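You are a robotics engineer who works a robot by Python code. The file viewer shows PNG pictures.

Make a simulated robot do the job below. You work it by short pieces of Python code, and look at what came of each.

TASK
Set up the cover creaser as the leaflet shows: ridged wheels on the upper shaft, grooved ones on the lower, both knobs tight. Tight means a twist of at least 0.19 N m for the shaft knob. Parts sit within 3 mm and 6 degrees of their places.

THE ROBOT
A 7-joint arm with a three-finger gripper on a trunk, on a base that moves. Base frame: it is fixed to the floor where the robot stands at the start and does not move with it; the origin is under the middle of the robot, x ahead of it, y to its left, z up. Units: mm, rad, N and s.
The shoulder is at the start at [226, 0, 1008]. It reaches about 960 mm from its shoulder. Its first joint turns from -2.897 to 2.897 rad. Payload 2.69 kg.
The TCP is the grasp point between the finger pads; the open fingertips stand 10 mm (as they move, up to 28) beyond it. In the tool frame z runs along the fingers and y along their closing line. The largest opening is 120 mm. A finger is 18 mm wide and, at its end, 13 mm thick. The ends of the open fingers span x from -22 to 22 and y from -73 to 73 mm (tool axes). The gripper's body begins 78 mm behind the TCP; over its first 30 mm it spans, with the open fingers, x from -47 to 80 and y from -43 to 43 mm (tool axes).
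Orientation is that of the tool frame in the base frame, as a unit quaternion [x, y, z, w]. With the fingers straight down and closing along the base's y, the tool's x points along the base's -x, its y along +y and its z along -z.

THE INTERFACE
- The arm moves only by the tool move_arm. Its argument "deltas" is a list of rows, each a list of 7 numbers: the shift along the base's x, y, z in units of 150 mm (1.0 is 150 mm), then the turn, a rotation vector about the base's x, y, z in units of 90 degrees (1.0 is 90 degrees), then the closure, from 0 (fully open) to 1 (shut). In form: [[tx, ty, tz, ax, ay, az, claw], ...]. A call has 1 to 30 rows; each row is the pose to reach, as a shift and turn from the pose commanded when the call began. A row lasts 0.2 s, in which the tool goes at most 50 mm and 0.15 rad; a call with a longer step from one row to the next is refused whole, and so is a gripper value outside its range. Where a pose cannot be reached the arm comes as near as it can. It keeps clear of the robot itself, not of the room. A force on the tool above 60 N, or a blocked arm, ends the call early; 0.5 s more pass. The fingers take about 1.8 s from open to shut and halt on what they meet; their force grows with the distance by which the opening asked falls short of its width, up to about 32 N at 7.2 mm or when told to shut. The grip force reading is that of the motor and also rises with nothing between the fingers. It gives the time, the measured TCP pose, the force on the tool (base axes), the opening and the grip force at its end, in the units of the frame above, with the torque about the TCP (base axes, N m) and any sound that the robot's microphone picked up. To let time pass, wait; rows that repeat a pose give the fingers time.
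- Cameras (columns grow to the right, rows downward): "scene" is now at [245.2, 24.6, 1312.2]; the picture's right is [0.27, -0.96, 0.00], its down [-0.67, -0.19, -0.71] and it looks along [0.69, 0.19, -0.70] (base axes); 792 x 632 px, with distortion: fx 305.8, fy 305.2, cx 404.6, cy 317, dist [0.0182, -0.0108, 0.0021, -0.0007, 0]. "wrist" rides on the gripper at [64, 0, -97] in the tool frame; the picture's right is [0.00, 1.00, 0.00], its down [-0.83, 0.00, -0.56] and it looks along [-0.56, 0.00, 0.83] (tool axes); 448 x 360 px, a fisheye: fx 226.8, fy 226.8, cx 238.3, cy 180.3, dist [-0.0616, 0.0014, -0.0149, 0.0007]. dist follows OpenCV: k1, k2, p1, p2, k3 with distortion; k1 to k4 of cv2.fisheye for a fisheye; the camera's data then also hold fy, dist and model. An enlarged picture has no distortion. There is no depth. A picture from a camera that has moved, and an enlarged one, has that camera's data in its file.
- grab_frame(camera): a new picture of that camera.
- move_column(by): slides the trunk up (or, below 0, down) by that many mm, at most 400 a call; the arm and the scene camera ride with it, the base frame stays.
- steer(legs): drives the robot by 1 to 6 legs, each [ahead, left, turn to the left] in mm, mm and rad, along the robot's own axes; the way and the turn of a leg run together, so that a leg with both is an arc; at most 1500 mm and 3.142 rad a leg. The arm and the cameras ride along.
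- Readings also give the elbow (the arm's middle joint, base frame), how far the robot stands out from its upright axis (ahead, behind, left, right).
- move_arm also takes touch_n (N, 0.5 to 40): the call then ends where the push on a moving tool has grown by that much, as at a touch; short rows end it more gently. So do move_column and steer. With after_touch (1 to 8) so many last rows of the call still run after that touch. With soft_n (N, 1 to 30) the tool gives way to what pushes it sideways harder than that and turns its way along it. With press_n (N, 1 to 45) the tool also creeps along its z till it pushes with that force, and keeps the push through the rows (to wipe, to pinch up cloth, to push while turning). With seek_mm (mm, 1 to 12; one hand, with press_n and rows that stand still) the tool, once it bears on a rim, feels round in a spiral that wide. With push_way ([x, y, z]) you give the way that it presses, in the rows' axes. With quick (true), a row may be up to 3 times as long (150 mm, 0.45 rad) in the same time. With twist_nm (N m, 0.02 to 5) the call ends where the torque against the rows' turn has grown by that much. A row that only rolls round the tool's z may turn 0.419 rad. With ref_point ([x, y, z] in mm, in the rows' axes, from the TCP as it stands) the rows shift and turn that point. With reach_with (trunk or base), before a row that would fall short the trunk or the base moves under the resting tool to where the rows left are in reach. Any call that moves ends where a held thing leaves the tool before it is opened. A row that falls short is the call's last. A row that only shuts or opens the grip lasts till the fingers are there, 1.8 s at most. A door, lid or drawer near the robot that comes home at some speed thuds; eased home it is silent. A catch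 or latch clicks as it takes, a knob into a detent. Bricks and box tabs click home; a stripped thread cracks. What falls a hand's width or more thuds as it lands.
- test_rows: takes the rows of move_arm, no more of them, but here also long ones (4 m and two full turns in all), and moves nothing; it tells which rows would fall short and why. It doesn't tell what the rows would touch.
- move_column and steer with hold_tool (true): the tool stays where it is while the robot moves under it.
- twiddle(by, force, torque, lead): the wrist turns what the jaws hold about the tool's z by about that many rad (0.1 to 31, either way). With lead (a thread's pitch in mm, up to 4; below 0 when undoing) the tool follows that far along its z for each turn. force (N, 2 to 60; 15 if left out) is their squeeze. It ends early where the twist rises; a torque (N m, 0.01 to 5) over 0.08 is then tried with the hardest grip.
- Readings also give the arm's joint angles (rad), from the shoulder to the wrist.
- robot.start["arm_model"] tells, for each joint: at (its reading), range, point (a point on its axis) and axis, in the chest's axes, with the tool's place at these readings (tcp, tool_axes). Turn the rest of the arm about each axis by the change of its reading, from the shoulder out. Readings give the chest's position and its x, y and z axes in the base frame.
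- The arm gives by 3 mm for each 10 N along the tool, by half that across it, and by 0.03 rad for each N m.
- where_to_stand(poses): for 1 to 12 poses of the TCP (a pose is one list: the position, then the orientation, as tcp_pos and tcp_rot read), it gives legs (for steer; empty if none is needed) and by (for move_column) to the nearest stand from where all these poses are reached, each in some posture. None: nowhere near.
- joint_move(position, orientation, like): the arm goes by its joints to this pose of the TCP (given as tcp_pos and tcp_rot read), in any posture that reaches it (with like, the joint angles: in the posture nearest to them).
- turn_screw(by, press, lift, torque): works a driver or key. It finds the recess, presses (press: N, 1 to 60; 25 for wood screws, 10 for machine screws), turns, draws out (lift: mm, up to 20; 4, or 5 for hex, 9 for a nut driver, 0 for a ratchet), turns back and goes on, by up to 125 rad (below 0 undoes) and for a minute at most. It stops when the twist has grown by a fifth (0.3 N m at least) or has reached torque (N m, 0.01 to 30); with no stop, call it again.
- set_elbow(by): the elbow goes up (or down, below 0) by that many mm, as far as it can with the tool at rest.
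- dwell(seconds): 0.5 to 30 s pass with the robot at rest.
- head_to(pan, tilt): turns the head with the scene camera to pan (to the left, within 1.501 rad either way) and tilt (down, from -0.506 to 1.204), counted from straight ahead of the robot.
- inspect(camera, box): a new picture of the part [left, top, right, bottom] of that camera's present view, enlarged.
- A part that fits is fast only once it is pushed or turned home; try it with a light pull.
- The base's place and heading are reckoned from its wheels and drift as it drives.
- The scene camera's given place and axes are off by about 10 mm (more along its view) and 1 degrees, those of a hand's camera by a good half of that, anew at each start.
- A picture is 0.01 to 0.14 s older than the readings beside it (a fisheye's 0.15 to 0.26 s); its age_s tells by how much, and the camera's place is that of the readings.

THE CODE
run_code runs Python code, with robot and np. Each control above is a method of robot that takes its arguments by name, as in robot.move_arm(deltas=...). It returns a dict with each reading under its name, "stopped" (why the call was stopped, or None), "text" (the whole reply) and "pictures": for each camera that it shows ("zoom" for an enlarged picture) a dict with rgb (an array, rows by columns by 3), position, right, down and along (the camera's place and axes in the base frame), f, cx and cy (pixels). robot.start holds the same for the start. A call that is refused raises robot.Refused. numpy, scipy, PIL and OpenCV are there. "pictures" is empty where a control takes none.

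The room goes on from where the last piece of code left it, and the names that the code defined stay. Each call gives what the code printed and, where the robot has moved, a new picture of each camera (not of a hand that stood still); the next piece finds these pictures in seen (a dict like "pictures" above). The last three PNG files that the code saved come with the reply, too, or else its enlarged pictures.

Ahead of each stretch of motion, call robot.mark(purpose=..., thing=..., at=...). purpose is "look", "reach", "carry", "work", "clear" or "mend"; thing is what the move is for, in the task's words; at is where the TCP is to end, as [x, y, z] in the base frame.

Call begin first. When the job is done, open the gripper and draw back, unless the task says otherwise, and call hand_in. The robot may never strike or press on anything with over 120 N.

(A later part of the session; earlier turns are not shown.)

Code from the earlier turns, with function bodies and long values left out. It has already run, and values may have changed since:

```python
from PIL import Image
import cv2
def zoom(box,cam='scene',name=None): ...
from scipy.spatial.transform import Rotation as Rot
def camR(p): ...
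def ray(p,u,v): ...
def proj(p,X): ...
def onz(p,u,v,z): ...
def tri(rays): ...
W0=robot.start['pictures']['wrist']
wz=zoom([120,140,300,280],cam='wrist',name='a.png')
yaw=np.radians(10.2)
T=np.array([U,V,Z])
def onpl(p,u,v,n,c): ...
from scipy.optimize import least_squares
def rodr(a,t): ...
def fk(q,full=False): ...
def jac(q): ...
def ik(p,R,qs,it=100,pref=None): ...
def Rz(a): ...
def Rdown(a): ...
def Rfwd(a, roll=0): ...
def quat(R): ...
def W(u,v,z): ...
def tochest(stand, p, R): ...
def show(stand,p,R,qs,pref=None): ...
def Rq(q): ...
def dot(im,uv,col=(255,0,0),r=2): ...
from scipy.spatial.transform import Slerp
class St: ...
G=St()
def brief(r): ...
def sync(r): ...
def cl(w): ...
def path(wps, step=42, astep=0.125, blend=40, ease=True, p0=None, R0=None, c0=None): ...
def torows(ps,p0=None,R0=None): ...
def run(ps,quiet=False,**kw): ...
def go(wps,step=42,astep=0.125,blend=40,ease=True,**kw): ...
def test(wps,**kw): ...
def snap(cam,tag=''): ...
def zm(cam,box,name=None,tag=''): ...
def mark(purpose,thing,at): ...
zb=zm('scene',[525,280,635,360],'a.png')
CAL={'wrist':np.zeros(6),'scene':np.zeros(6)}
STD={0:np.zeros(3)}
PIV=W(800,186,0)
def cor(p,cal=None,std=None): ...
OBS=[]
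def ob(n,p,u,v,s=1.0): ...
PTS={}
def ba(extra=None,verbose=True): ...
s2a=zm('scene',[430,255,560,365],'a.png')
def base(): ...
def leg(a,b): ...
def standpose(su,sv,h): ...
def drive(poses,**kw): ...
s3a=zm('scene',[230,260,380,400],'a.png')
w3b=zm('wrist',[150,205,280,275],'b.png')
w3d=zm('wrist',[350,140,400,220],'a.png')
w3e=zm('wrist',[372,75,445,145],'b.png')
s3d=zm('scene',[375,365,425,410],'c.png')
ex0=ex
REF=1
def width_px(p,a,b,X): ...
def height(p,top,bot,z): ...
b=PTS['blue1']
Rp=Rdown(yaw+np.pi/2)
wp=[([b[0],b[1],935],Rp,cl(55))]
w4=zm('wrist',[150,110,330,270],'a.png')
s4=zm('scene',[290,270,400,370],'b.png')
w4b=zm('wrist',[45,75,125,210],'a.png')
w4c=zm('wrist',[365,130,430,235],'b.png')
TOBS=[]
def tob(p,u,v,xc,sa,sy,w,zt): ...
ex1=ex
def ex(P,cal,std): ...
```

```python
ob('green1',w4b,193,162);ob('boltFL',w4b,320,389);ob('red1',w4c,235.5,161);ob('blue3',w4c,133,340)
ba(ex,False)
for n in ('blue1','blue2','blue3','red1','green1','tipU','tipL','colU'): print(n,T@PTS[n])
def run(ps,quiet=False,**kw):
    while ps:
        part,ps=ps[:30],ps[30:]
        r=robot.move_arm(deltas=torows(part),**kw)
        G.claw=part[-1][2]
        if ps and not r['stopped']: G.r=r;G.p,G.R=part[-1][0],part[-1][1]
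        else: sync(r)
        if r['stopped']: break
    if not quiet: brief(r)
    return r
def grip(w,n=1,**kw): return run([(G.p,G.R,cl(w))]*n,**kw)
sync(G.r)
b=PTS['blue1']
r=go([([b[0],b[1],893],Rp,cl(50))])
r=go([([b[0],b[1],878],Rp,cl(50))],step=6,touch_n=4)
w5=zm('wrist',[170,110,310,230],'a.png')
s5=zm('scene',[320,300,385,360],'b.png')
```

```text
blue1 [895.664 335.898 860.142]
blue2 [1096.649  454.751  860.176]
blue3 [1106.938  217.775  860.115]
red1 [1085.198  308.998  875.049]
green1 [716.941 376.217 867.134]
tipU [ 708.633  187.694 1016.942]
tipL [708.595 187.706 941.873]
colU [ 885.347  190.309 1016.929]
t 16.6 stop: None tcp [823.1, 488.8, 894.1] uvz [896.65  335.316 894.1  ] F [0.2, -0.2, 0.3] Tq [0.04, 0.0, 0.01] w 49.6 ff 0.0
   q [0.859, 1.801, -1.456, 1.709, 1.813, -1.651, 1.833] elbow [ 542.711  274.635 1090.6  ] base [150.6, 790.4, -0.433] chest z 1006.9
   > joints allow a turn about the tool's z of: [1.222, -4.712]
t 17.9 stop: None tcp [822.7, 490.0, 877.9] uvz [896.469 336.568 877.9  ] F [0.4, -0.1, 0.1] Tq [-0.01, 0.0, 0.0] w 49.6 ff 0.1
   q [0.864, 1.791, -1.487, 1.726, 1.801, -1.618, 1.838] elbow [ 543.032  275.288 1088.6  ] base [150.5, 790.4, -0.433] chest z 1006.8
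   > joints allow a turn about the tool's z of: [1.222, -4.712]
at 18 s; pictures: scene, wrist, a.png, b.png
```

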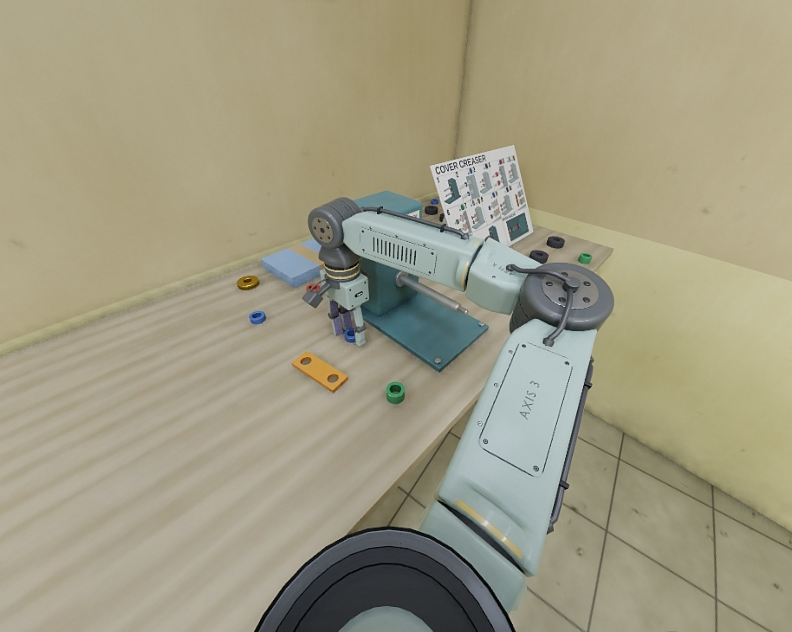

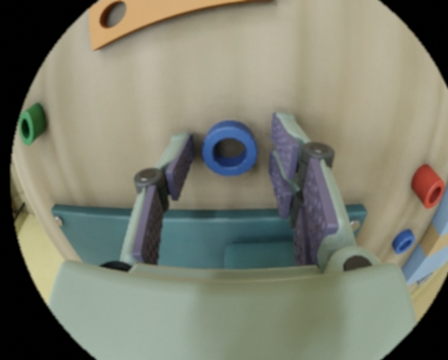

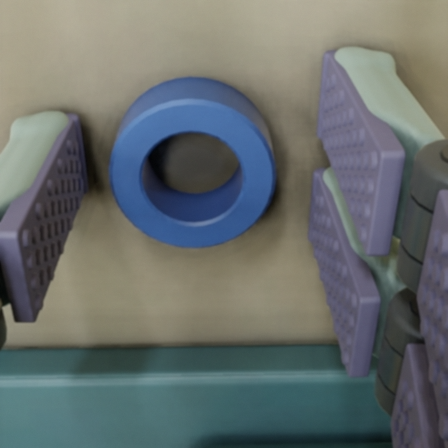

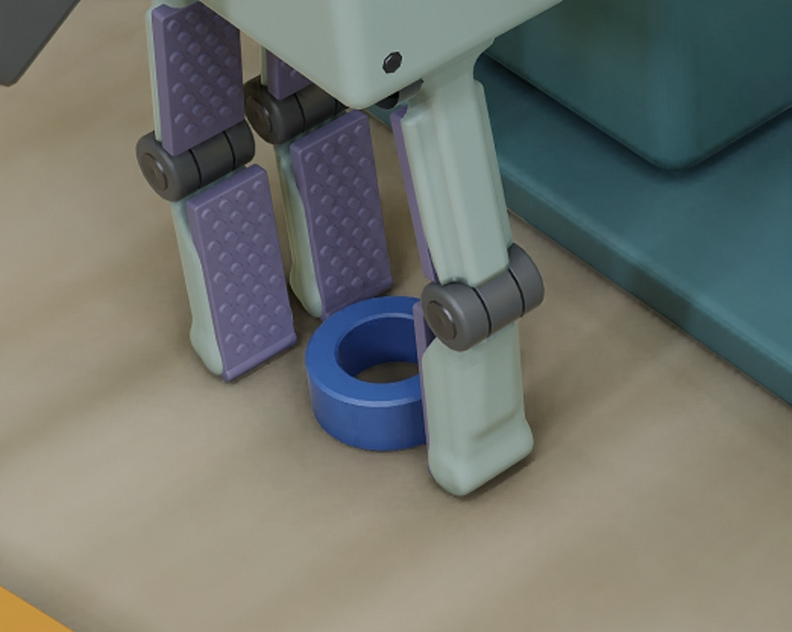

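```python
ob('blue1',w5,192.5,176);ob('blue1',s5,386,347)
ba(ex,False)
def intool(X,rd=None):
    rd=G.r if rd is None else rd
    return Rq(rd['tcp_rot']).T@(np.array(X)-np.array(rd['tcp_pos']))
print(CAL,intool(PTS['blue1']),PTS['pad'],T@PTS['blue1'])
print('OD',width_px(w5,(110,170),(276,170),PTS['blue1']),'ID',width_px(w5,(142,178),(243,178),PTS['blue1']))
print('h',height(w5,(192,98),(192,76),PTS['blue1'][2]),height(s5,(382,403),(386,450),PTS['blue1'][2]))
```

```text
{'wrist': array([ 3.597,  4.231, -5.182, -0.009, -0.001,  0.005]), 'scene': array([ -8.721,  16.741, -16.493,   0.01 ,  -0.002,  -0.022])} [-0.077 -1.726 17.396] [ 8.711 28.401 -0.   ] [894.744 336.488 860.504]
OD 33.255181081907786 ID 20.35723893603568
h 12.102080078947665 13.296581216019831
at 18 s; pictures: none, as the robot has not moved
```

```python
r=grip(22)
w6=zm('wrist',[170,110,310,230],'a.png')
sd=PTS['colU']+PTS['colL']-PTS['tipU']-PTS['tipL'];ya=np.arctan2(sd[1],sd[0])
a=PTS['boltFL']-PTS['boltFR'];a2=PTS['boltBL']-PTS['boltFL']
print(np.degrees([ya,np.arctan2(-a[0],a[1]),np.arctan2(a2[1],a2[0])]))
D=np.array([np.cos(ya),np.sin(ya),0]);Rf=Rfwd(ya)
def sim(ps,q=None,rd=None,every=2):
    rd=G.r if rd is None else rd
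    q=np.array(rd['joint angles']) if q is None else q;c=np.array(rd['chest position']);Rb=np.array(rd['chest axes']).T
    for i,(p,R,_) in enumerate(ps):
        q,e=ik(Rb.T@(p-c),Rb.T@R,q);pts=fk(q,True)[2]
        if i%every==0 or i==len(ps)-1: print(i,'tcp',np.round(T@p),'wrist',np.round(T@(c+Rb@pts[5])),'elbow',np.round(T@(c+Rb@pts[3])),'q',np.round(q,2),'e%.1f'%e)
    return q
def mix(R0,R1,t): return Slerp([0,1],Rot.from_matrix([R0,R1]))(t).as_matrix()
pre=PTS['tipU']-D*(30.5+25)
wp=[(G.p+[0,0,70],Rp,None),(W(760,350,1010),mix(Rp,Rf,0.4),None),(W(640,260,1020),mix(Rp,Rf,0.9),None),(pre,Rf,None)]
sim(path(wp,blend=80));test(wp,blend=80)
```

```text
t 18.9 stop: None tcp [822.7, 490.1, 878.2] uvz [896.487 336.667 878.2  ] F [0.3, -0.4, 0.4] Tq [0.0, -0.01, -0.03] w 33.2 ff 32.0
   q [0.864, 1.791, -1.485, 1.726, 1.801, -1.618, 1.838] elbow [ 543.032  275.288 1088.6  ] base [150.6, 790.4, -0.433] chest z 1006.8
   > mean force: [-0.35, -0.06, 0.42]
   > joints allow a turn about the tool's z of: [1.222, -4.712]
[11.068 10.78  10.943]
0 tcp [896. 337. 899.] wrist [ 896.  337. 1134.] elbow [ 541.  277. 1098.] q [ 0.86  1.82 -1.46  1.71  1.83 -1.65  1.83] e0.0
2 tcp [881. 338. 955.] wrist [ 867.  325. 1190.] elbow [ 516.  278. 1116.] q [ 0.94  1.86 -1.34  1.71  1.93 -1.68  1.86] e0.0
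4 tcp [841. 342. 974.] wrist [ 790.  301. 1200.] elbow [ 446.  271. 1095.] q [ 1.13  1.78 -1.22  1.85  2.02 -1.59  1.97] e0.0
6 tcp [801. 346. 992.] wrist [ 712.  283. 1201.] elbow [ 378.  276. 1064.] q [ 1.32  1.69 -1.12  1.97  2.09 -1.51  2.07] e0.0
8 tcp [ 763.  344. 1006.] wrist [ 638.  268. 1190.] elbow [ 317.  294. 1024.] q [ 1.49  1.57 -1.05  2.06  2.15 -1.43  2.14] e0.0
10 tcp [ 732.  329. 1012.] wrist [ 572.  249. 1165.] elbow [272. 321. 975.] q [ 1.64  1.43 -1.02  2.11  2.19 -1.36  2.19] e0.0
12 tcp [ 704.  308. 1015.] wrist [ 514.  234. 1131.] elbow [242. 354. 926.] q [ 1.76  1.29 -1.03  2.14  2.21 -1.29  2.22] e0.0
14 tcp [ 676.  287. 1017.] wrist [ 462.  227. 1096.] elbow [223. 392. 880.] q [ 1.88  1.16 -1.04  2.15  2.23 -1.22  2.26] e0.0
16 tcp [ 648.  265. 1019.] wrist [ 420.  228. 1060.] elbow [216. 429. 839.] q [ 1.99  1.04 -1.06  2.16  2.24 -1.15  2.32] e0.0
18 tcp [ 650.  201. 1018.] wrist [ 415.  193. 1023.] elbow [232. 428. 818.] q [ 1.96  0.97 -1.09  2.06  2.22 -1.03  2.35] e0.0
19 tcp [ 653.  187. 1017.] wrist [ 417.  184. 1017.] elbow [237. 424. 816.] q [ 1.94  0.97 -1.09  2.03  2.21 -1.    2.35] e0.0
every row is in reach
at 19 s; pictures: scene, wrist, a.png
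```

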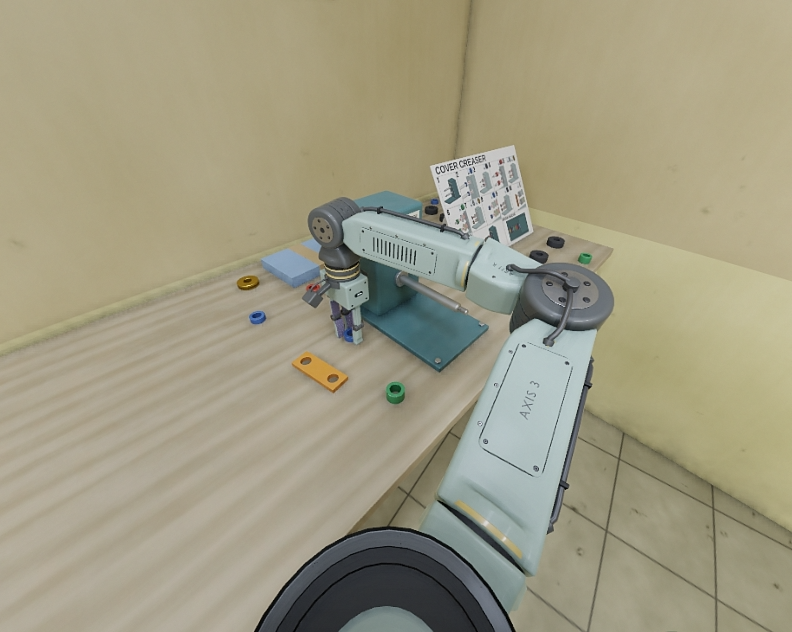

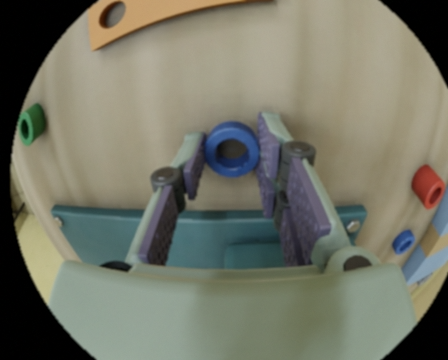

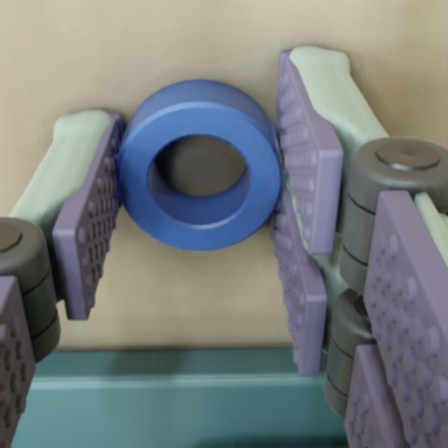

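```python
mark('carry','blue spacer',PTS['tipU']+D*70)
r=go(wp,blend=80)
w7=zm('wrist',[160,80,320,240],'a.png')
s7=zm('scene',[440,240,560,340],'b.png')
s7b=zm('scene',[330,170,560,290],'c.png')
```

```text
t 23.5 stop: None tcp [610.4, 298.5, 1016.8] uvz [ 653.613  185.69  1016.8  ] F [0.3, -0.5, -0.7] Tq [0.0, -0.02, -0.04] w 33.2 ff 31.7
   q [1.927, 0.956, -1.082, 2.021, 2.196, -1.007, 2.36] elbow [240.794 422.334 812.5  ] base [150.5, 790.4, -0.433] chest z 1008.7
   > joints allow a turn about the tool's z of: [1.047, -5.585]
at 23 s; pictures: scene, wrist, a.png, b.png, c.png
```

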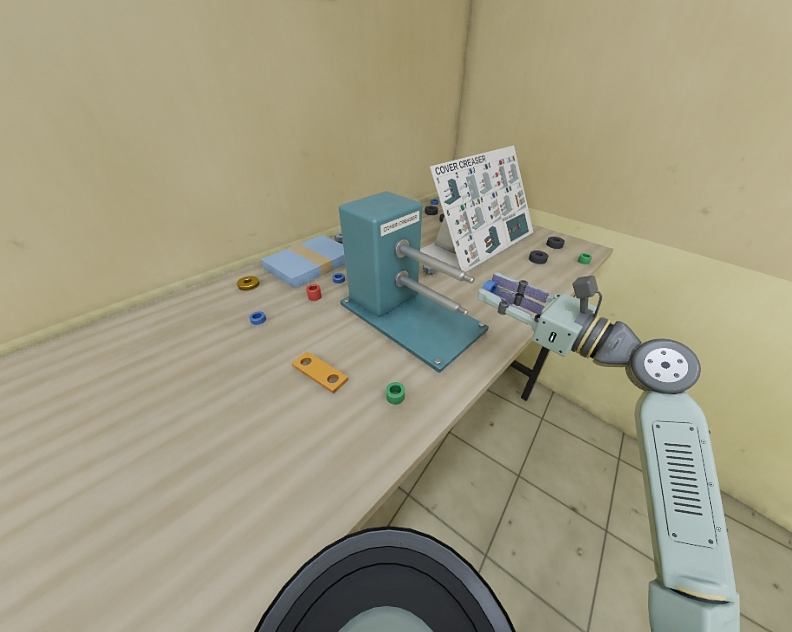

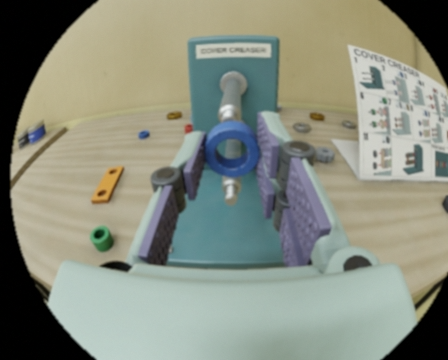

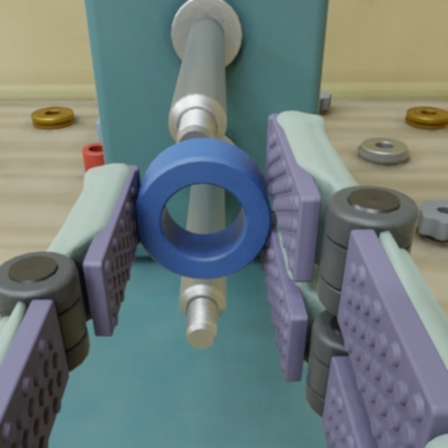

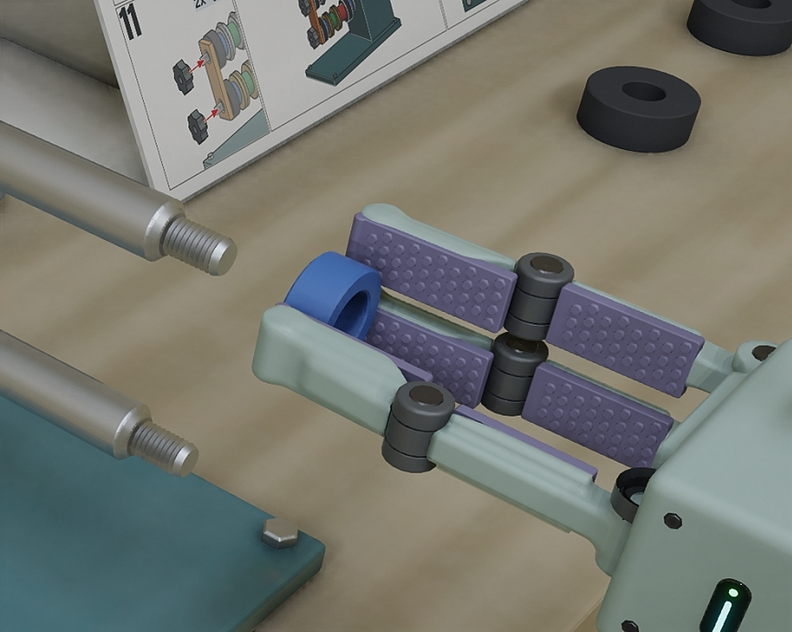

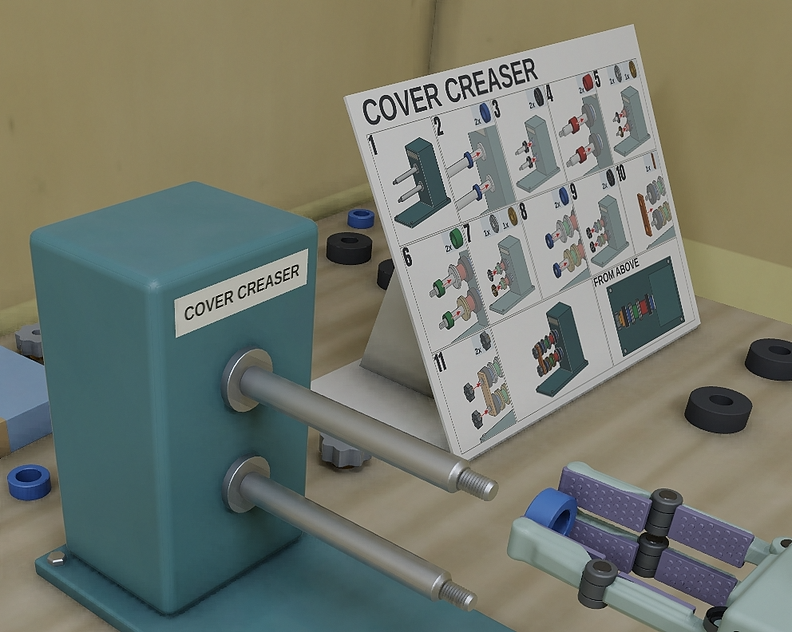

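```python
w7b=zm('wrist',[285,100,365,170],'a.png')
w7c=zm('wrist',[200,60,265,135],'b.png')
w7d=zm('wrist',[80,100,200,260],'c.png')
```

```text
at 23 s; pictures: a.png, b.png, c.png
```

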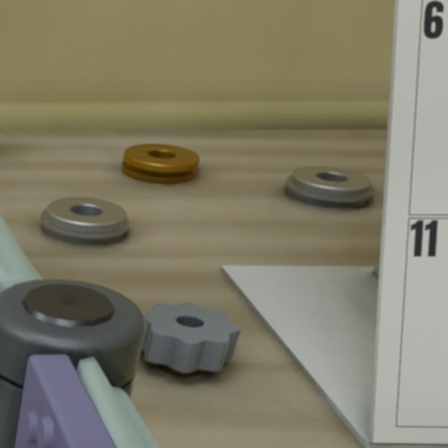

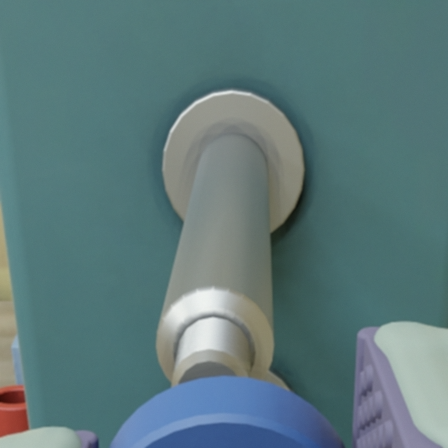

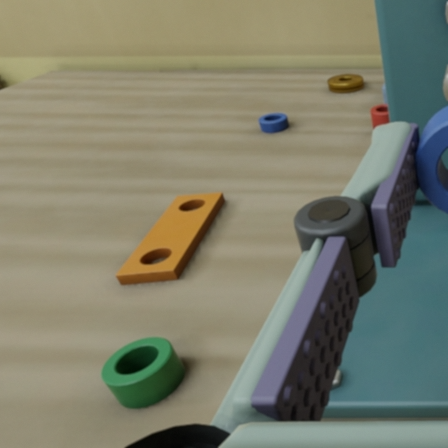

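```python
ob('tipL',w7,201,338);ob('colU',w7c,233,166);ob('tipU',s7,226,258);ob('tipL',s7,188,460.5);ob('boltFR',s7,281,529);ob('blk2',s7,643,91)
ob('silver',w7b,86,210);ob('brass1',w7b,161.5,154);ob('knob1',w7b,190,321);ob('silver2',w7b,332,176.5)
ob('green1',w7d,137,361);ob('plA',w7d,155.5,257);ob('plB',w7d,192,205.5);ob('blue2',w7d,273.5,117.5);ob('brass2',w7d,345,78)
tob(s7,358,213,13,1,1,33.2,None)
ex2=ex
def ex(P,cal,std): return [(P['silver2'][2]-P['silver'][2])/0.3]+ex2(P,cal,std)
ba(ex)
print(np.round(np.linalg.norm(np.reshape(ex(PTS,CAL,STD)[-3*len(TOBS):],(-1,3)),axis=1),1),PTS['pad'])
print('tipU',intool(PTS['tipU']),'colU',intool(PTS['colU']))
def heldpt(p,u,v,z):
    q=cor(p,None,False);rd=p['rd'];o,d=ray(q,u,v);R=Rq(rd['tcp_rot']);o=R.T@(o-rd['tcp_pos']);d=R.T@d;return o+d*(z-o[2])/d[2]
print('ring',heldpt(w7,204,221,17.4),heldpt(w6,199.5,179,17.4))
```

```text
wrist [ 4.058  5.083 -7.684] [-0.709 -0.109  0.171] sd [0.361 0.461 0.557] [0.082 0.071 0.083]
scene [ -8.515  13.094 -18.515] [ 0.454 -0.155 -1.284] sd [1.045 1.099 0.612] [0.094 0.082 0.043]
stand 0 [-1.964 -7.841] -0.5226303641900709
stand 1 [0. 0.] 0.0
blk1 [ 778.228 -440.807  870.117] sd [2.068 1.202 0.954] res [0.6 1. ]
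blk2 [ 769.338 -299.441  870.126] sd [1.258 0.932 0.906] res [0.7 1.5 0.2 0.6]
blk3 [1259.237 -355.999  870.117] sd [4.952 4.369 1.   ] res [0.]
blue1 [894.869 336.76  863.644] sd [0.524 0.465 0.721] res [0.3 0.5 0.6 0.9 1.4 1.1 1.  0.1]
blue2 [1095.945  454.603  863.644] sd [1.332 0.754 0.758] res [0.5 0.5 0.8 2.  1.9]
blue3 [1105.652  219.046  863.614] sd [1.489 0.992 0.779] res [1.1 1.5 1. ]
blue4 [1321.03  -451.255  863.644] sd [5.404 4.93  0.781] res [0.]
boltBL [998.648 271.542 867.743] sd [1.963 1.277 0.751] res [0.]
boltFL [709.538 267.56  867.743] sd [0.744 0.634 0.688] res [0.6 1.2 1.  1.7]
boltFR [710.373 109.981 867.966] sd [0.727 0.683 0.683] res [0.5 0.6 0.7 0.9 0.8]
brass1 [1258.142  -77.432  863.649] sd [3.793 1.33  1.342] res [1.  1.5 1.3]
brass2 [1254.844  405.745  863.659] sd [2.357 0.875 1.335] res [0.5 0.6 1.4 1.3]
colL [884.466 191.678 946.274] sd [1.193 0.696 0.627] res [1.8 1.  1.4 1.2]
colU [ 884.465  191.681 1021.243] sd [1.199 0.682 0.629] res [1.4 0.6 0.9 0.9]
green1 [716.115 377.164 871.658] sd [0.736 0.587 0.749] res [0.4 0.9 0.5 3.  1.4]
green2 [ 663.801 -394.599  871.782] sd [1.599 1.05  0.784] res [0.6 2.5 0.8]
knob1 [958.214   0.594 874.531] sd [2.544 0.792 1.713] res [0.5 1.  0.4 0.1]
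knob2 [1299.475   63.29   874.533] sd [5.157 1.783 1.738] res [0.8 0.7]
pad [13.253 24.114 -0.   ] sd [0.262 0.573 1.   ] res [620.6]
plA [823.162 437.741 860.082] sd [0.658 0.576 0.67 ] res [0.9 0.3 0.4 0.7 0.3]
plB [897.2   449.874 860.067] sd [0.711 0.537 0.677] res [0.6 0.5 0.4 0.8 0.4 0.4]
red1 [1083.777  309.99   878.627] sd [2.39  1.011 1.97 ] res [1.6 2.3 1.5]
silver [1138.276    6.584  863.654] sd [2.897 0.988 1.373] res [1.3 1.5 0.4 0.4]
silver2 [1202.644 -179.262  863.654] sd [7.063 2.959 1.405] res [0.]
tipL [707.819 189.16  946.349] sd [0.583 0.48  0.573] res [0.5 0.2 0.6 1.4 0.5 0.2]
tipU [ 707.83   189.126 1021.184] sd [0.591 0.496 0.614] res [0.4 0.2 0.7 0.4]
[0.4 0.7 0.8 1.2 1.1 1.2 0.4 1.  0.5 1.  2.1 2.8 0.9] [ 8.773 26.08  -0.   ]
tipU [ 4.492 -2.672 54.252] colU [  4.952  -2.657 230.904]
ring [-0.636  0.305 17.4  ] [-1.365 -1.02  17.4  ]
at 23 s; pictures: none, as the robot has not moved
```

```python
W0['rd']=robot.start
def pkey(p):
    rd=p.get('rd')
    return None if rd is None else tuple(np.round(np.array(rd['tcp_pos'])/1.5).astype(int))+(p['stand'],)
POSE={}
def toolpose(rd,e):
    R=Rq(rd['tcp_rot']);return np.array(rd['tcp_pos'])+e[:3],Rot.from_rotvec(e[3:]).as_matrix()@R
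def cor2(p,cal,std,pose):
    q=cor(p,cal,False)
    if p['cam']=='wrist':
        e=pose.get(pkey(p),np.zeros(6));t=np.array(p['rd']['tcp_pos']);Q=Rot.from_rotvec(e[3:]).as_matrix()
        R=Q@camR(q);q.update(position=Q@(q['position']-t)+t+e[:3],right=R[:,0],down=R[:,1],along=R[:,2])
    if std is not False:
        s=std.get(p['stand'],np.zeros(3));Q=Rz(s[2]);R=Q@camR(q)
        q.update(position=Q@(q['position']-PIV)+PIV+np.array([s[0],s[1],0]),right=R[:,0],down=R[:,1],along=R[:,2])
    return q
def exw(P):
    o=ex0(P,None,None)
    o+=[(P['blue3'][2]-P['blue1'][2])/0.3,(P['blue4'][2]-P['blue1'][2])/0.3,(P['blk3'][2]-P['blk1'][2])/0.3,(P['boltBL'][2]-P['boltFL'][2])/0.3,(P['red1'][2]-P['blue1'][2]-16)/2,
        (P['colU'][2]-P['tipU'][2])/0.3,(P['colL'][2]-P['tipL'][2])/0.3,(P['silver2'][2]-P['silver'][2])/0.3]
    o+=list((P['colU'][:2]-P['colL'][:2])/0.2)
    return o
OBS[:]=[o for o in OBS if o[0]!='pad'];PAD=np.array([8.7,27.5])
def ba2(verbose=True,exf=exw):
    names=sorted({o[0] for o in OBS});sts=sorted({o[1]['stand'] for o in OBS}-{REF})
    keys=sorted({pkey(o[1]) for o in OBS if o[1]['cam']=='wrist'}|{pkey(t[0]) for t in TOBS})
    for n in names:
        if n not in PTS:
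            o=[o for o in OBS if o[0]==n][0];PTS[n]=onz(cor(o[1]),o[2],o[3],862)
    x0=np.r_[CAL['wrist'],CAL['scene'],PAD,np.ravel([STD.get(s,np.zeros(3)) for s in sts]),np.ravel([POSE.get(k,np.zeros(6)) for k in keys]),np.ravel([PTS[n] for n in names])]
    def un(x):
        cal={'wrist':x[:6],'scene':x[6:12]};std={s:x[14+3*i:17+3*i] for i,s in enumerate(sts)};std[REF]=np.zeros(3)
        k=14+3*len(sts);pose={s:x[k+6*i:k+6*i+6] for i,s in enumerate(keys)};k+=6*len(keys)
        return cal,std,pose,{n:x[k+3*i:k+3*i+3] for i,n in enumerate(names)},x[12:14]
    rays0=np.array([camR(p).T@ray(p,u,v)[1] for n,p,u,v,s in OBS])
    def ck(p): return (p['cam'],p['stand'],tuple(p['position']),tuple(p['along']))
    cks=[ck(o[1]) for o in OBS];ang=np.array([0.002 if o[1]['cam']=='wrist' else 0.0012 for o in OBS]);ss=np.array([o[4] for o in OBS])
    def res(x,det=False):
        cal,std,pose,P,pad=un(x);cache={}
        for k,o in zip(cks,OBS):
            if k not in cache: q=cor2(o[1],cal,std,pose);cache[k]=(q['position'],camR(q))
        O=np.array([cache[k][0] for k in cks]);Rr=np.array([cache[k][1] for k in cks]);X=np.array([P[o[0]] for o in OBS])-O
        e=np.cross(X,np.einsum('nij,nj->ni',Rr,rays0));sig=ss*np.hypot(0.3,np.linalg.norm(X,axis=1)*ang)
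        out=list((e/sig[:,None]).ravel());te=[];cache={}
        for p,d0,xc,sa,sy,w,z in TOBS:
            k=ck(p)+(pkey(p),)
            if k not in cache: q=cor2(p,cal,False,pose);cache[k]=(q['position'],camR(q),)+toolpose(p['rd'],pose[pkey(p)])
            o_,R_,t,R=cache[k];Xp=t+R@np.array([xc+sa*pad[0],sy*w/2,pad[1] if z is None else z])
            ee=np.cross(Xp-o_,R_@d0);te.append(np.linalg.norm(ee));out+=list(ee/(0.6 if p['cam']=='wrist' else 0.8))
        if det: return np.linalg.norm(e,axis=1),np.array(te)
        out+=list(cal['wrist'][:3]/4)+list(cal['wrist'][3:]/0.009)+list(cal['scene'][:3]/[8,8,12])+list(cal['scene'][3:]/0.015)+[(pad[0]-8.7)/.5,(pad[1]-27.5)/0.7]
        for s in sts: out+=list(std[s]/[15,15,0.02])
        for k in keys: out+=list(pose[k]/[1.5,1.5,1.5,.005,.005,.005])
        return np.array(out+exf(P))
    sc=np.r_[[1,1,1,.002,.002,.002]*2,1,1,[1,1,.002]*len(sts),[1,1,1,.002,.002,.002]*len(keys),[1]*3*len(names)]
    sol=least_squares(res,x0,x_scale=sc,loss='soft_l1',f_scale=2,max_nfev=15)
    cal,std,pose,P,pad=un(sol.x);CAL.update(cal);STD.update(std);PTS.update(P);POSE.update(pose);PAD[:]=pad
    if verbose:
        dd,te=res(sol.x,True)
        for k in cal: print(k,cal[k][:3],np.degrees(cal[k][3:]))
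        for s in std: print('stand',s,std[s][:2],np.degrees(std[s][2]))
        for k in keys: print('pose',np.array(k[:3])*1.5,T@pose[k][:3],np.degrees(T@pose[k][3:]))
        for n in names: print(n,T@P[n],'res',np.round([d for d,o in zip(dd,OBS) if o[0]==n],1))
        print('pad',pad,np.round(te,1))
for (u,v,xc,sa,sy) in [(280,50,13,1,1),(118,114,0,1,-1)]: tob(w6,u,v,xc,sa,sy,33.2,None)
import time;t0=time.time();ba2();print(time.time()-t0)
t,R=toolpose(G.r,POSE[pkey(w7)])
print('tipU',R.T@(PTS['tipU']-t),'colU',R.T@(PTS['colU']-t));print('ring',heldpt(w7,204,221,17.4),heldpt(w6,199.5,179,17.4))
def circ(c,R,r,n=48): a=np.linspace(0,2*np.pi,n,endpoint=False);return c+r*(np.outer(np.cos(a),R[:,0])+np.outer(np.sin(a),R[:,1]))
im=s7['rgb'].copy();q=cor2(s7,CAL,STD,POSE)
dot(im,proj(q,circ(t+R@[0,0,17.4],R,17)),(255,0,0),1);dot(im,proj(q,circ(t+R@[0,0,17.4],R,10.2)),(255,0,0),1)
sd=PTS['colU']-PTS['tipU'];sd/=np.linalg.norm(sd)
dot(im,proj(q,[PTS['tipU']+sd*s for s in range(-60,60,4)]),(0,255,0),1)
Image.fromarray(im).save('a.png')
```

```text
wrist [ 3.71   4.636 -5.794] [-0.547  0.027  0.368]
scene [ -9.482  14.271 -16.848] [ 0.469 -0.12  -1.22 ]
stand 0 [-1.283 -7.753] -0.5955183153355997
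stand 1 [0. 0.] 0.0
pose [ 610.5  298.5 1017. ] [-0.997 -0.051 -1.742] [-0.089  0.163  0.193]
pose [ 619.5 -174.   999. ] [-0.1    0.171 -0.352] [ 0.087  0.004 -0.053]
pose [ 639.    60.  1066.5] [-0.161  0.108 -0.667] [0.046 0.217 0.204]
pose [ 756.   576.  1066.5] [ 0.254 -1.617  0.141] [ 0.026 -0.031 -0.041]
pose [819.  492.  934.5] [-1.484  2.054  2.981] [-0.103 -0.083  0.01 ]
pose [822.  490.5 877.5] [ 0.868 -0.664  0.305] [-0.005 -0.008  0.001]
blk1 [ 776.652 -439.634  868.05 ] res [0.2 0.3]
blk2 [ 768.998 -298.556  868.054] res [0.3 0.1 0.6 0.4]
blk3 [1260.008 -357.379  868.05 ] res [0.]
blue1 [895.085 336.824 862.715] res [0.3 0.4 0.5 0.2 0.2 0.9 0.1 0.2]
blue2 [1096.378  453.628  862.684] res [0.4 0.6 0.6 0.9 1.4]
blue3 [1106.637  218.081  862.699] res [0.2 0.6 0.3]
blue4 [1319.653 -450.162  862.715] res [0.]
boltBL [998.429 271.979 866.938] res [0.]
boltFL [709.121 268.406 866.938] res [0.2 0.2 0.5 0.5]
boltFR [710.338 110.644 867.001] res [0.2 0.3 0.5 0.6 0.4]
brass1 [1255.006  -76.502  862.398] res [0.1 0.5 1. ]
brass2 [1255.69   404.595  862.415] res [0.3 0.4 0.4 0.5]
colL [884.787 191.647 944.612] res [1.7 0.7 1.  0.9]
colU [ 884.786  191.649 1019.526] res [1.3 0.3 0.7 0.6]
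green1 [716.61  377.761 870.313] res [0.3 0.2 0.2 0.5 0.3]
green2 [ 662.837 -392.805  870.349] res [0.2 0.5 0.4]
knob1 [957.026   1.203 873.316] res [0.3 0.2 0.5 0.3]
knob2 [1298.434   62.546  873.316] res [0.4 0.4]
plA [824.147 437.322 858.566] res [0.1 0.2 0.  0.1 0.2]
plB [898.181 449.396 858.547] res [0.3 0.1 0.1 0.1 0.3 0.3]
red1 [1084.035  310.01   878.481] res [0.6 1.4 0.8]
silver [1136.625    6.911  862.385] res [0.1 0.5 0.6 0.4]
silver2 [1200.824 -178.089  862.385] res [0.]
tipL [708.428 189.585 944.677] res [0.3 0.3 0.5 1.  0.4 0.3]
tipU [ 708.429  189.589 1019.484] res [0.1 0.5 0.6 0.4]
pad [ 8.807 27.895] [0.1 0.4 0.7 0.9 0.8 0.8 0.4 1.1 0.5 1.3 0.4 0.6 0.8 1.5 1.4]
3.9595999717712402
tipU [ 4.7   -2.97  55.852] colU [  5.652  -1.871 232.215]
ring [ 0.095  0.392 17.4  ] [-0.637 -0.927 17.4  ]
at 23 s; pictures: a.png
```

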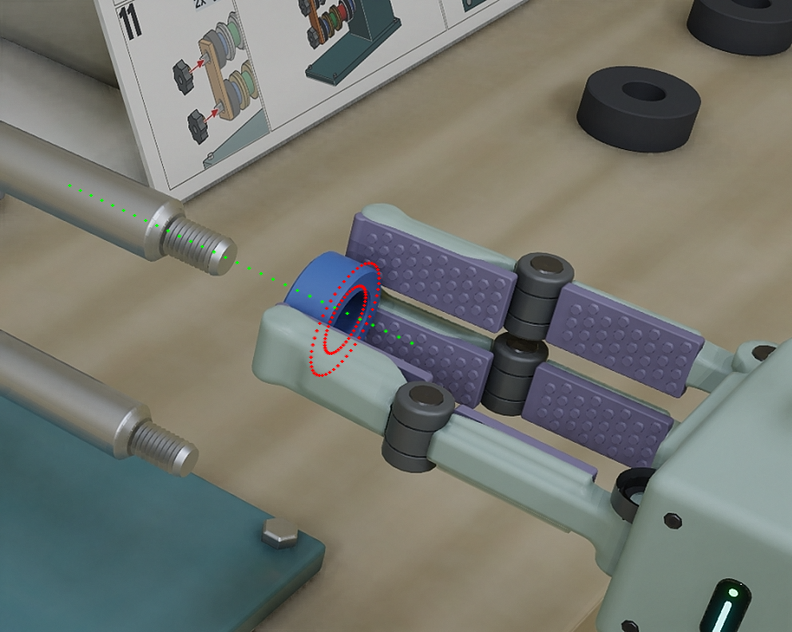

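```python
def toolcam(p):
    q=cor(p,None,False);rd=p['rd'];R=Rq(rd['tcp_rot']);Rc=R.T@camR(q)
    q.update(position=R.T@(q['position']-rd['tcp_pos']),right=Rc[:,0],down=Rc[:,1],along=Rc[:,2]);return q
I3=np.eye(3)
ims=[]
for p in (w6,w7):
    q=toolcam(p);print(q['position'],camR(q).T,q['f'],q['cx'],q['cy'])
    im=cv2.resize(p['rgb'],None,fx=2,fy=2,interpolation=cv2.INTER_CUBIC)
    for z,r_ in ((17.4,17),(17.4,10.2),(31,17),(31,10.2)): dot(im,proj(q,circ(np.array([0,0,z]),I3,r_))*2+0.5,(255,0,0) if z<20 else (0,255,0),1.2)
    ims.append(im[:700,100:700])
Image.fromarray(np.hstack(ims)).save('a.png')
```

```text
[  62.91     2.556 -104.392] [[-0.003  1.    -0.004]
 [-0.826 -0.004 -0.564]
 [-0.564  0.001  0.826]] 670.1 217.9 258.7
[  63.759    3.484 -104.462] [[-0.001  1.    -0.004]
 [-0.826 -0.003 -0.563]
 [-0.563  0.003  0.826]] 551.0 218.4 285.7
at 23 s; pictures: a.png
```

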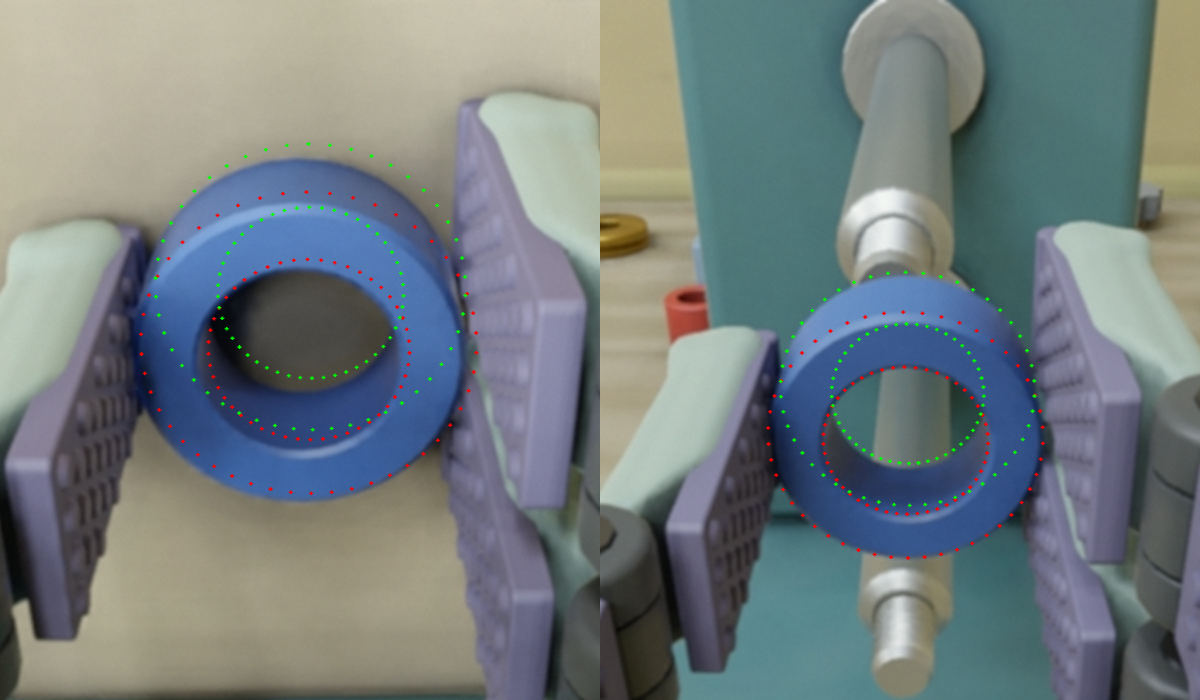

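```python
seenk=set()
for p in [W0]+G.log:
    if p['cam']=='wrist' and pkey(p) not in seenk:
        seenk.add(pkey(p));rd=p['rd'];R=Rq(rd['tcp_rot']);print(R.T@(np.array(p['position'])-rd['tcp_pos']),(R.T@camR(p)).T[2],(R.T@camR(p)).T[0])
        c=np.array(rd['chest position']);Rb=np.array(rd['chest axes']).T;pf,Rf_=fk(np.array(rd['joint angles']));print('    fk-read',c+Rb@pf-rd['tcp_pos'])
```

```text
[ 63.603   0.497 -98.627] [-0.553  0.001  0.833] [0.004 1.    0.002]
    fk-read [ 0.872 -0.614  1.254]
[ 65.643  -1.299 -96.96 ] [-0.556  0.003  0.831] [ 0.004  1.    -0.001]
    fk-read [-0.825 -0.416 -0.693]
[ 65.3    -1.997 -97.2  ] [-0.557  0.005  0.83 ] [ 0.007  1.    -0.001]
    fk-read [-0.881  1.09   0.799]
[ 63.656   0.389 -97.1  ] [-0.557  0.     0.831] [0.003 1.    0.001]
    fk-read [ 1.088 -0.477  0.605]
[ 63.531  -1.158 -97.1  ] [-0.556  0.001  0.831] [0.002 1.    0.001]
    fk-read [ 0.983 -0.178 -0.057]
[ 64.38   -0.228 -97.067] [-0.555  0.003  0.832] [ 0.005  1.    -0.   ]
    fk-read [-0.408 -0.947 -0.253]
at 23 s; pictures: none, as the robot has not moved
```

```python
def settle(s=0.5):
    r=robot.dwell(seconds=s);sync(r);return r
r=settle();brief(r)
w8=zm('wrist',[160,80,320,240],'a.png')
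print(w8['position'],w7['position'],w8['age_s'])
a=cv2.cvtColor(w7['rgb'],cv2.COLOR_RGB2GRAY).astype(np.float32);b=cv2.cvtColor(w8['rgb'],cv2.COLOR_RGB2GRAY).astype(np.float32)
for sl in (np.s_[0:130,140:270],np.s_[280:360,160:250],np.s_[140:280,130:280]): print(cv2.phaseCorrelate(a[sl].copy(),b[sl].copy()))
```

```text
t 24.0 stop: None tcp [610.3, 298.3, 1017.1] uvz [ 653.479  185.511 1017.1  ] F [-1.3, -0.4, 0.9] Tq [-0.01, -0.02, 0.0] w 33.2 ff 31.4
   q [1.927, 0.956, -1.082, 2.021, 2.196, -1.007, 2.36] elbow [240.794 422.334 812.5  ] base [150.6, 790.4, -0.433] chest z 1008.7
   > mean force: [0.09, 0.18, 0.16]
[ 515.1  279.6 1081.7] [ 515.3  279.8 1081.4] 0.219
((-0.4965927340022205, 1.1192683438432312), 0.7027081934087724)
((0.48070158763798077, 1.3176843565860352), 0.9841578843858507)
((-0.040030101760351045, 0.020218072076971794), 0.9422244057831941)
at 24 s; pictures: scene, wrist, a.png
```

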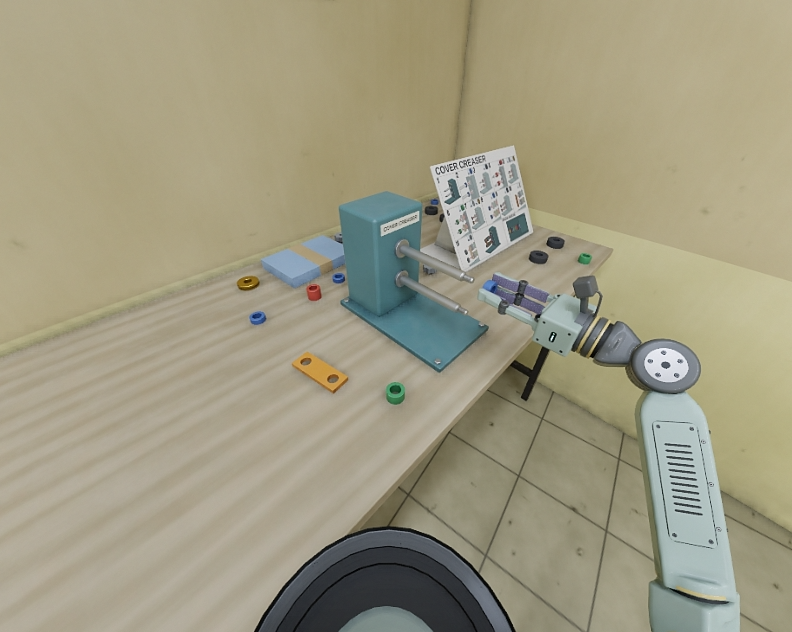

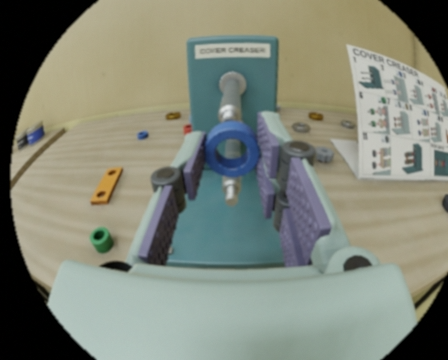

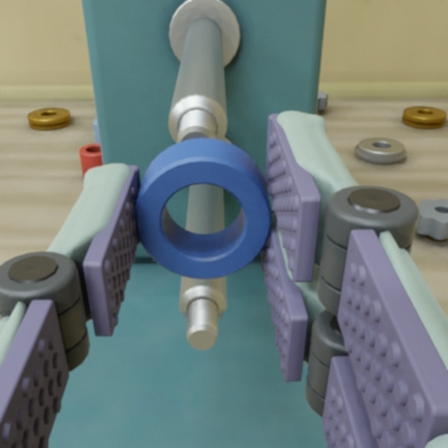

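```python
al=np.array([-0.556,0,0.8312]);al/=np.linalg.norm(al);RM=np.array([[0,1,0],np.cross(al,[0,1,0]),al]).T;PM=np.array([64,0,-97.])
def orth(M): u,_,vt=np.linalg.svd(M);return u@vt
def camtool(p): R=orth(camR(p))@RM.T;return np.array(p['position'])-R@PM,R
done=set()
for p in [W0]+G.log:
    if p['cam']=='wrist' and id(p['rd']) not in done:
        done.add(id(p['rd']));t,R=camtool(p);p['rd']['raw']=(p['rd']['tcp_pos'],p['rd']['tcp_rot']);p['rd']['tcp_pos']=t.tolist();p['rd']['tcp_rot']=quat(R)
def sync(r):
    w=robot.grab_frame(camera='wrist')['pictures']['wrist'];t,R=camtool(w)
    r['raw']=(r['tcp_pos'],r['tcp_rot']);r['tcp_pos']=np.round(t,2).tolist();r['tcp_rot']=quat(R);G.r=r;G.p=t;G.R=R
G.p,G.R=camtool(w8)
def pkey(p):
    rd=p.get('rd')
    return None if rd is None else (rd['time'],p['stand'])
ob('tipL',w8,202,339);ob('colU',w8,205,33.5);ob('brass2',w8,49,114);ob('brass1',w8,425,112);ob('silver',w8,381,146);ob('red1',w8,93.5,150)
s8=zm('scene',[440,240,560,340],'a.png')
tob(w8,271,117,13,1,1,33.2,None);tob(w8,136,169,0,1,-1,33.2,None)
TOBS[:]=[t for t in TOBS if t[0] is not s7];tob(s8,358,213,13,1,1,33.2,None)
POSE.clear()
def ba2p(**kw): ba2(False,**kw)
ba2(False)
for k in CAL: print(k,CAL[k][:3],np.degrees(CAL[k][3:]))
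for k in POSE: print('pose',k,T@POSE[k][:3],np.degrees(T@POSE[k][3:]))
for n in ('tipU','tipL','colU','blue1','blue2','blue3'): print(n,T@PTS[n])
t,R=toolpose(G.r,POSE[pkey(w8)])
print('tipU',R.T@(PTS['tipU']-t),'colU',R.T@(PTS['colU']-t),PAD);print('ring',heldpt(w8,204,221,17.4),heldpt(w6,199.5,179,17.4))
```

```text
wrist [ 3.659  5.312 -6.012] [-0.522  0.096  0.319]
scene [ -9.08   13.347 -17.435] [ 0.458 -0.151 -1.243]
pose (0.0, 0) [-0.008 -0.079 -0.16 ] [ 0.056 -0.024 -0.081]
pose (2.5, 0) [-0.045  0.21  -0.436] [0.038 0.209 0.169]
pose (14.1, 1) [ 0.244 -1.538  0.294] [ 0.024 -0.005 -0.074]
pose (15.7, 1) [-1.488  2.194  3.134] [-0.092 -0.065  0.005]
pose (17.9, 1) [ 0.89  -0.598  0.271] [-0.005 -0.008 -0.   ]
pose (18.9, 1) [-0.  0. -0.] [ 0. -0. -0.]
pose (23.5, 1) [-0.486 -0.271 -1.028] [-0.007  0.109  0.238]
pose (24.0, 1) [-0.074  0.513 -1.099] [ 0.061  0.025 -0.179]
tipU [ 708.629  189.127 1020.406]
tipL [708.633 189.119 945.317]
colU [ 885.207  191.263 1020.495]
blue1 [895.22  336.647 863.495]
blue2 [1096.501  453.589  863.461]
blue3 [1106.79   218.205  863.478]
tipU [ 4.042 -2.627 55.358] colU [  4.457  -2.811 231.949] [ 8.78  27.564]
ring [-1.03   0.391 17.4  ] [-0.791  0.216 17.4  ]
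at 24 s; pictures: a.png
```

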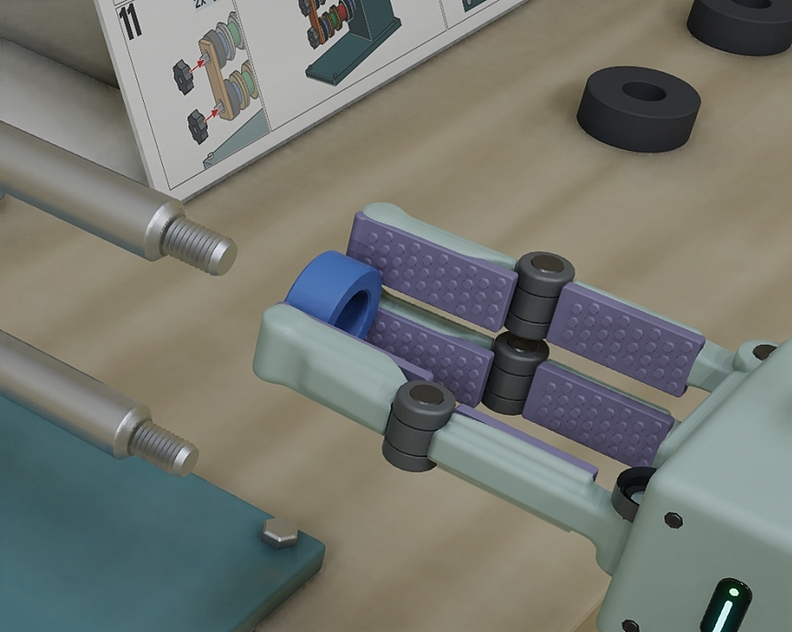

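```python
sd=PTS['colU']+PTS['colL']-PTS['tipU']-PTS['tipL'];ya=np.arctan2(sd[1],sd[0]);D=np.array([np.cos(ya),np.sin(ya),0]);Rf=Rfwd(ya);print(np.degrees(ya))
A=G.p+G.R@np.array([4.3,-2.9,55.4])   # TCP place when it is at the tip of the upper shaft
print('A',T@A,'vs tipU',T@PTS['tipU'])
r=go([(A-D*38,Rf,None),(A+D*10,Rf,None)],step=8,blend=6,touch_n=8)
print('off',Rf.T@(G.p-A))
```

```text
10.894440122393515
A [ 708.729  189.065 1021.784] vs tipU [ 708.629  189.127 1020.406]
t 27.1 stop: None tcp [671.75, 313.45, 1021.14] uvz [ 716.641  189.539 1021.14 ] F [-1.2, -3.5, 0.7] Tq [-0.02, -0.01, -0.06] w 33.2 ff 31.9
   q [1.82, 1.0, -1.126, 2.049, 2.105, -0.857, 2.431] elbow [258.289 393.073 826.5  ] base [150.5, 790.4, -0.433] chest z 1008.7
   > joints allow a turn about the tool's z of: [1.047, -5.585]
off [-0.643 -0.378  7.914]
at 27 s; pictures: scene, wrist
```

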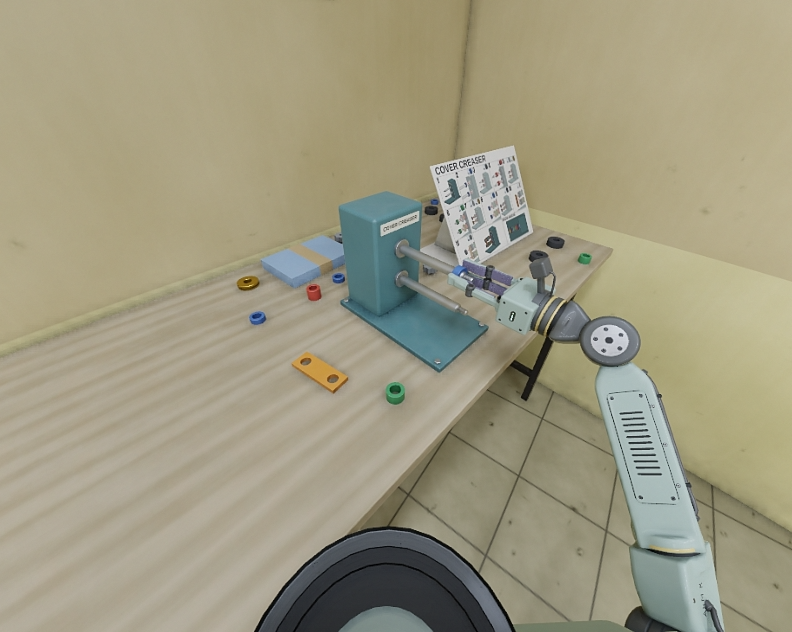

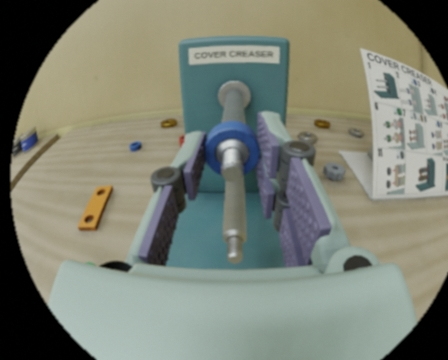

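```python
A=A+Rf@np.array([-0.6,0.5,0])
r=go([(A+D*68,Rf,None)],step=10,touch_n=12)
print('off',Rf.T@(G.p-A))
w9=zm('wrist',[160,80,320,280],'a.png')
s9=zm('scene',[390,220,530,335],'b.png')
```

```text
t 30.1 stop: None tcp [733.01, 325.46, 1021.72] uvz [ 779.059  190.511 1021.72 ] F [1.7, -2.4, 0.7] Tq [0.0, 0.01, -0.06] w 33.2 ff 32.0
   q [1.693, 1.054, -1.164, 2.032, 2.016, -0.728, 2.494] elbow [280.528 361.943 842.1  ] base [150.6, 790.4, -0.433] chest z 1007.0
   > joints allow a turn about the tool's z of: [1.047, -5.585]
off [ 0.536 -1.098 70.344]
at 30 s; pictures: scene, wrist, a.png, b.png
```

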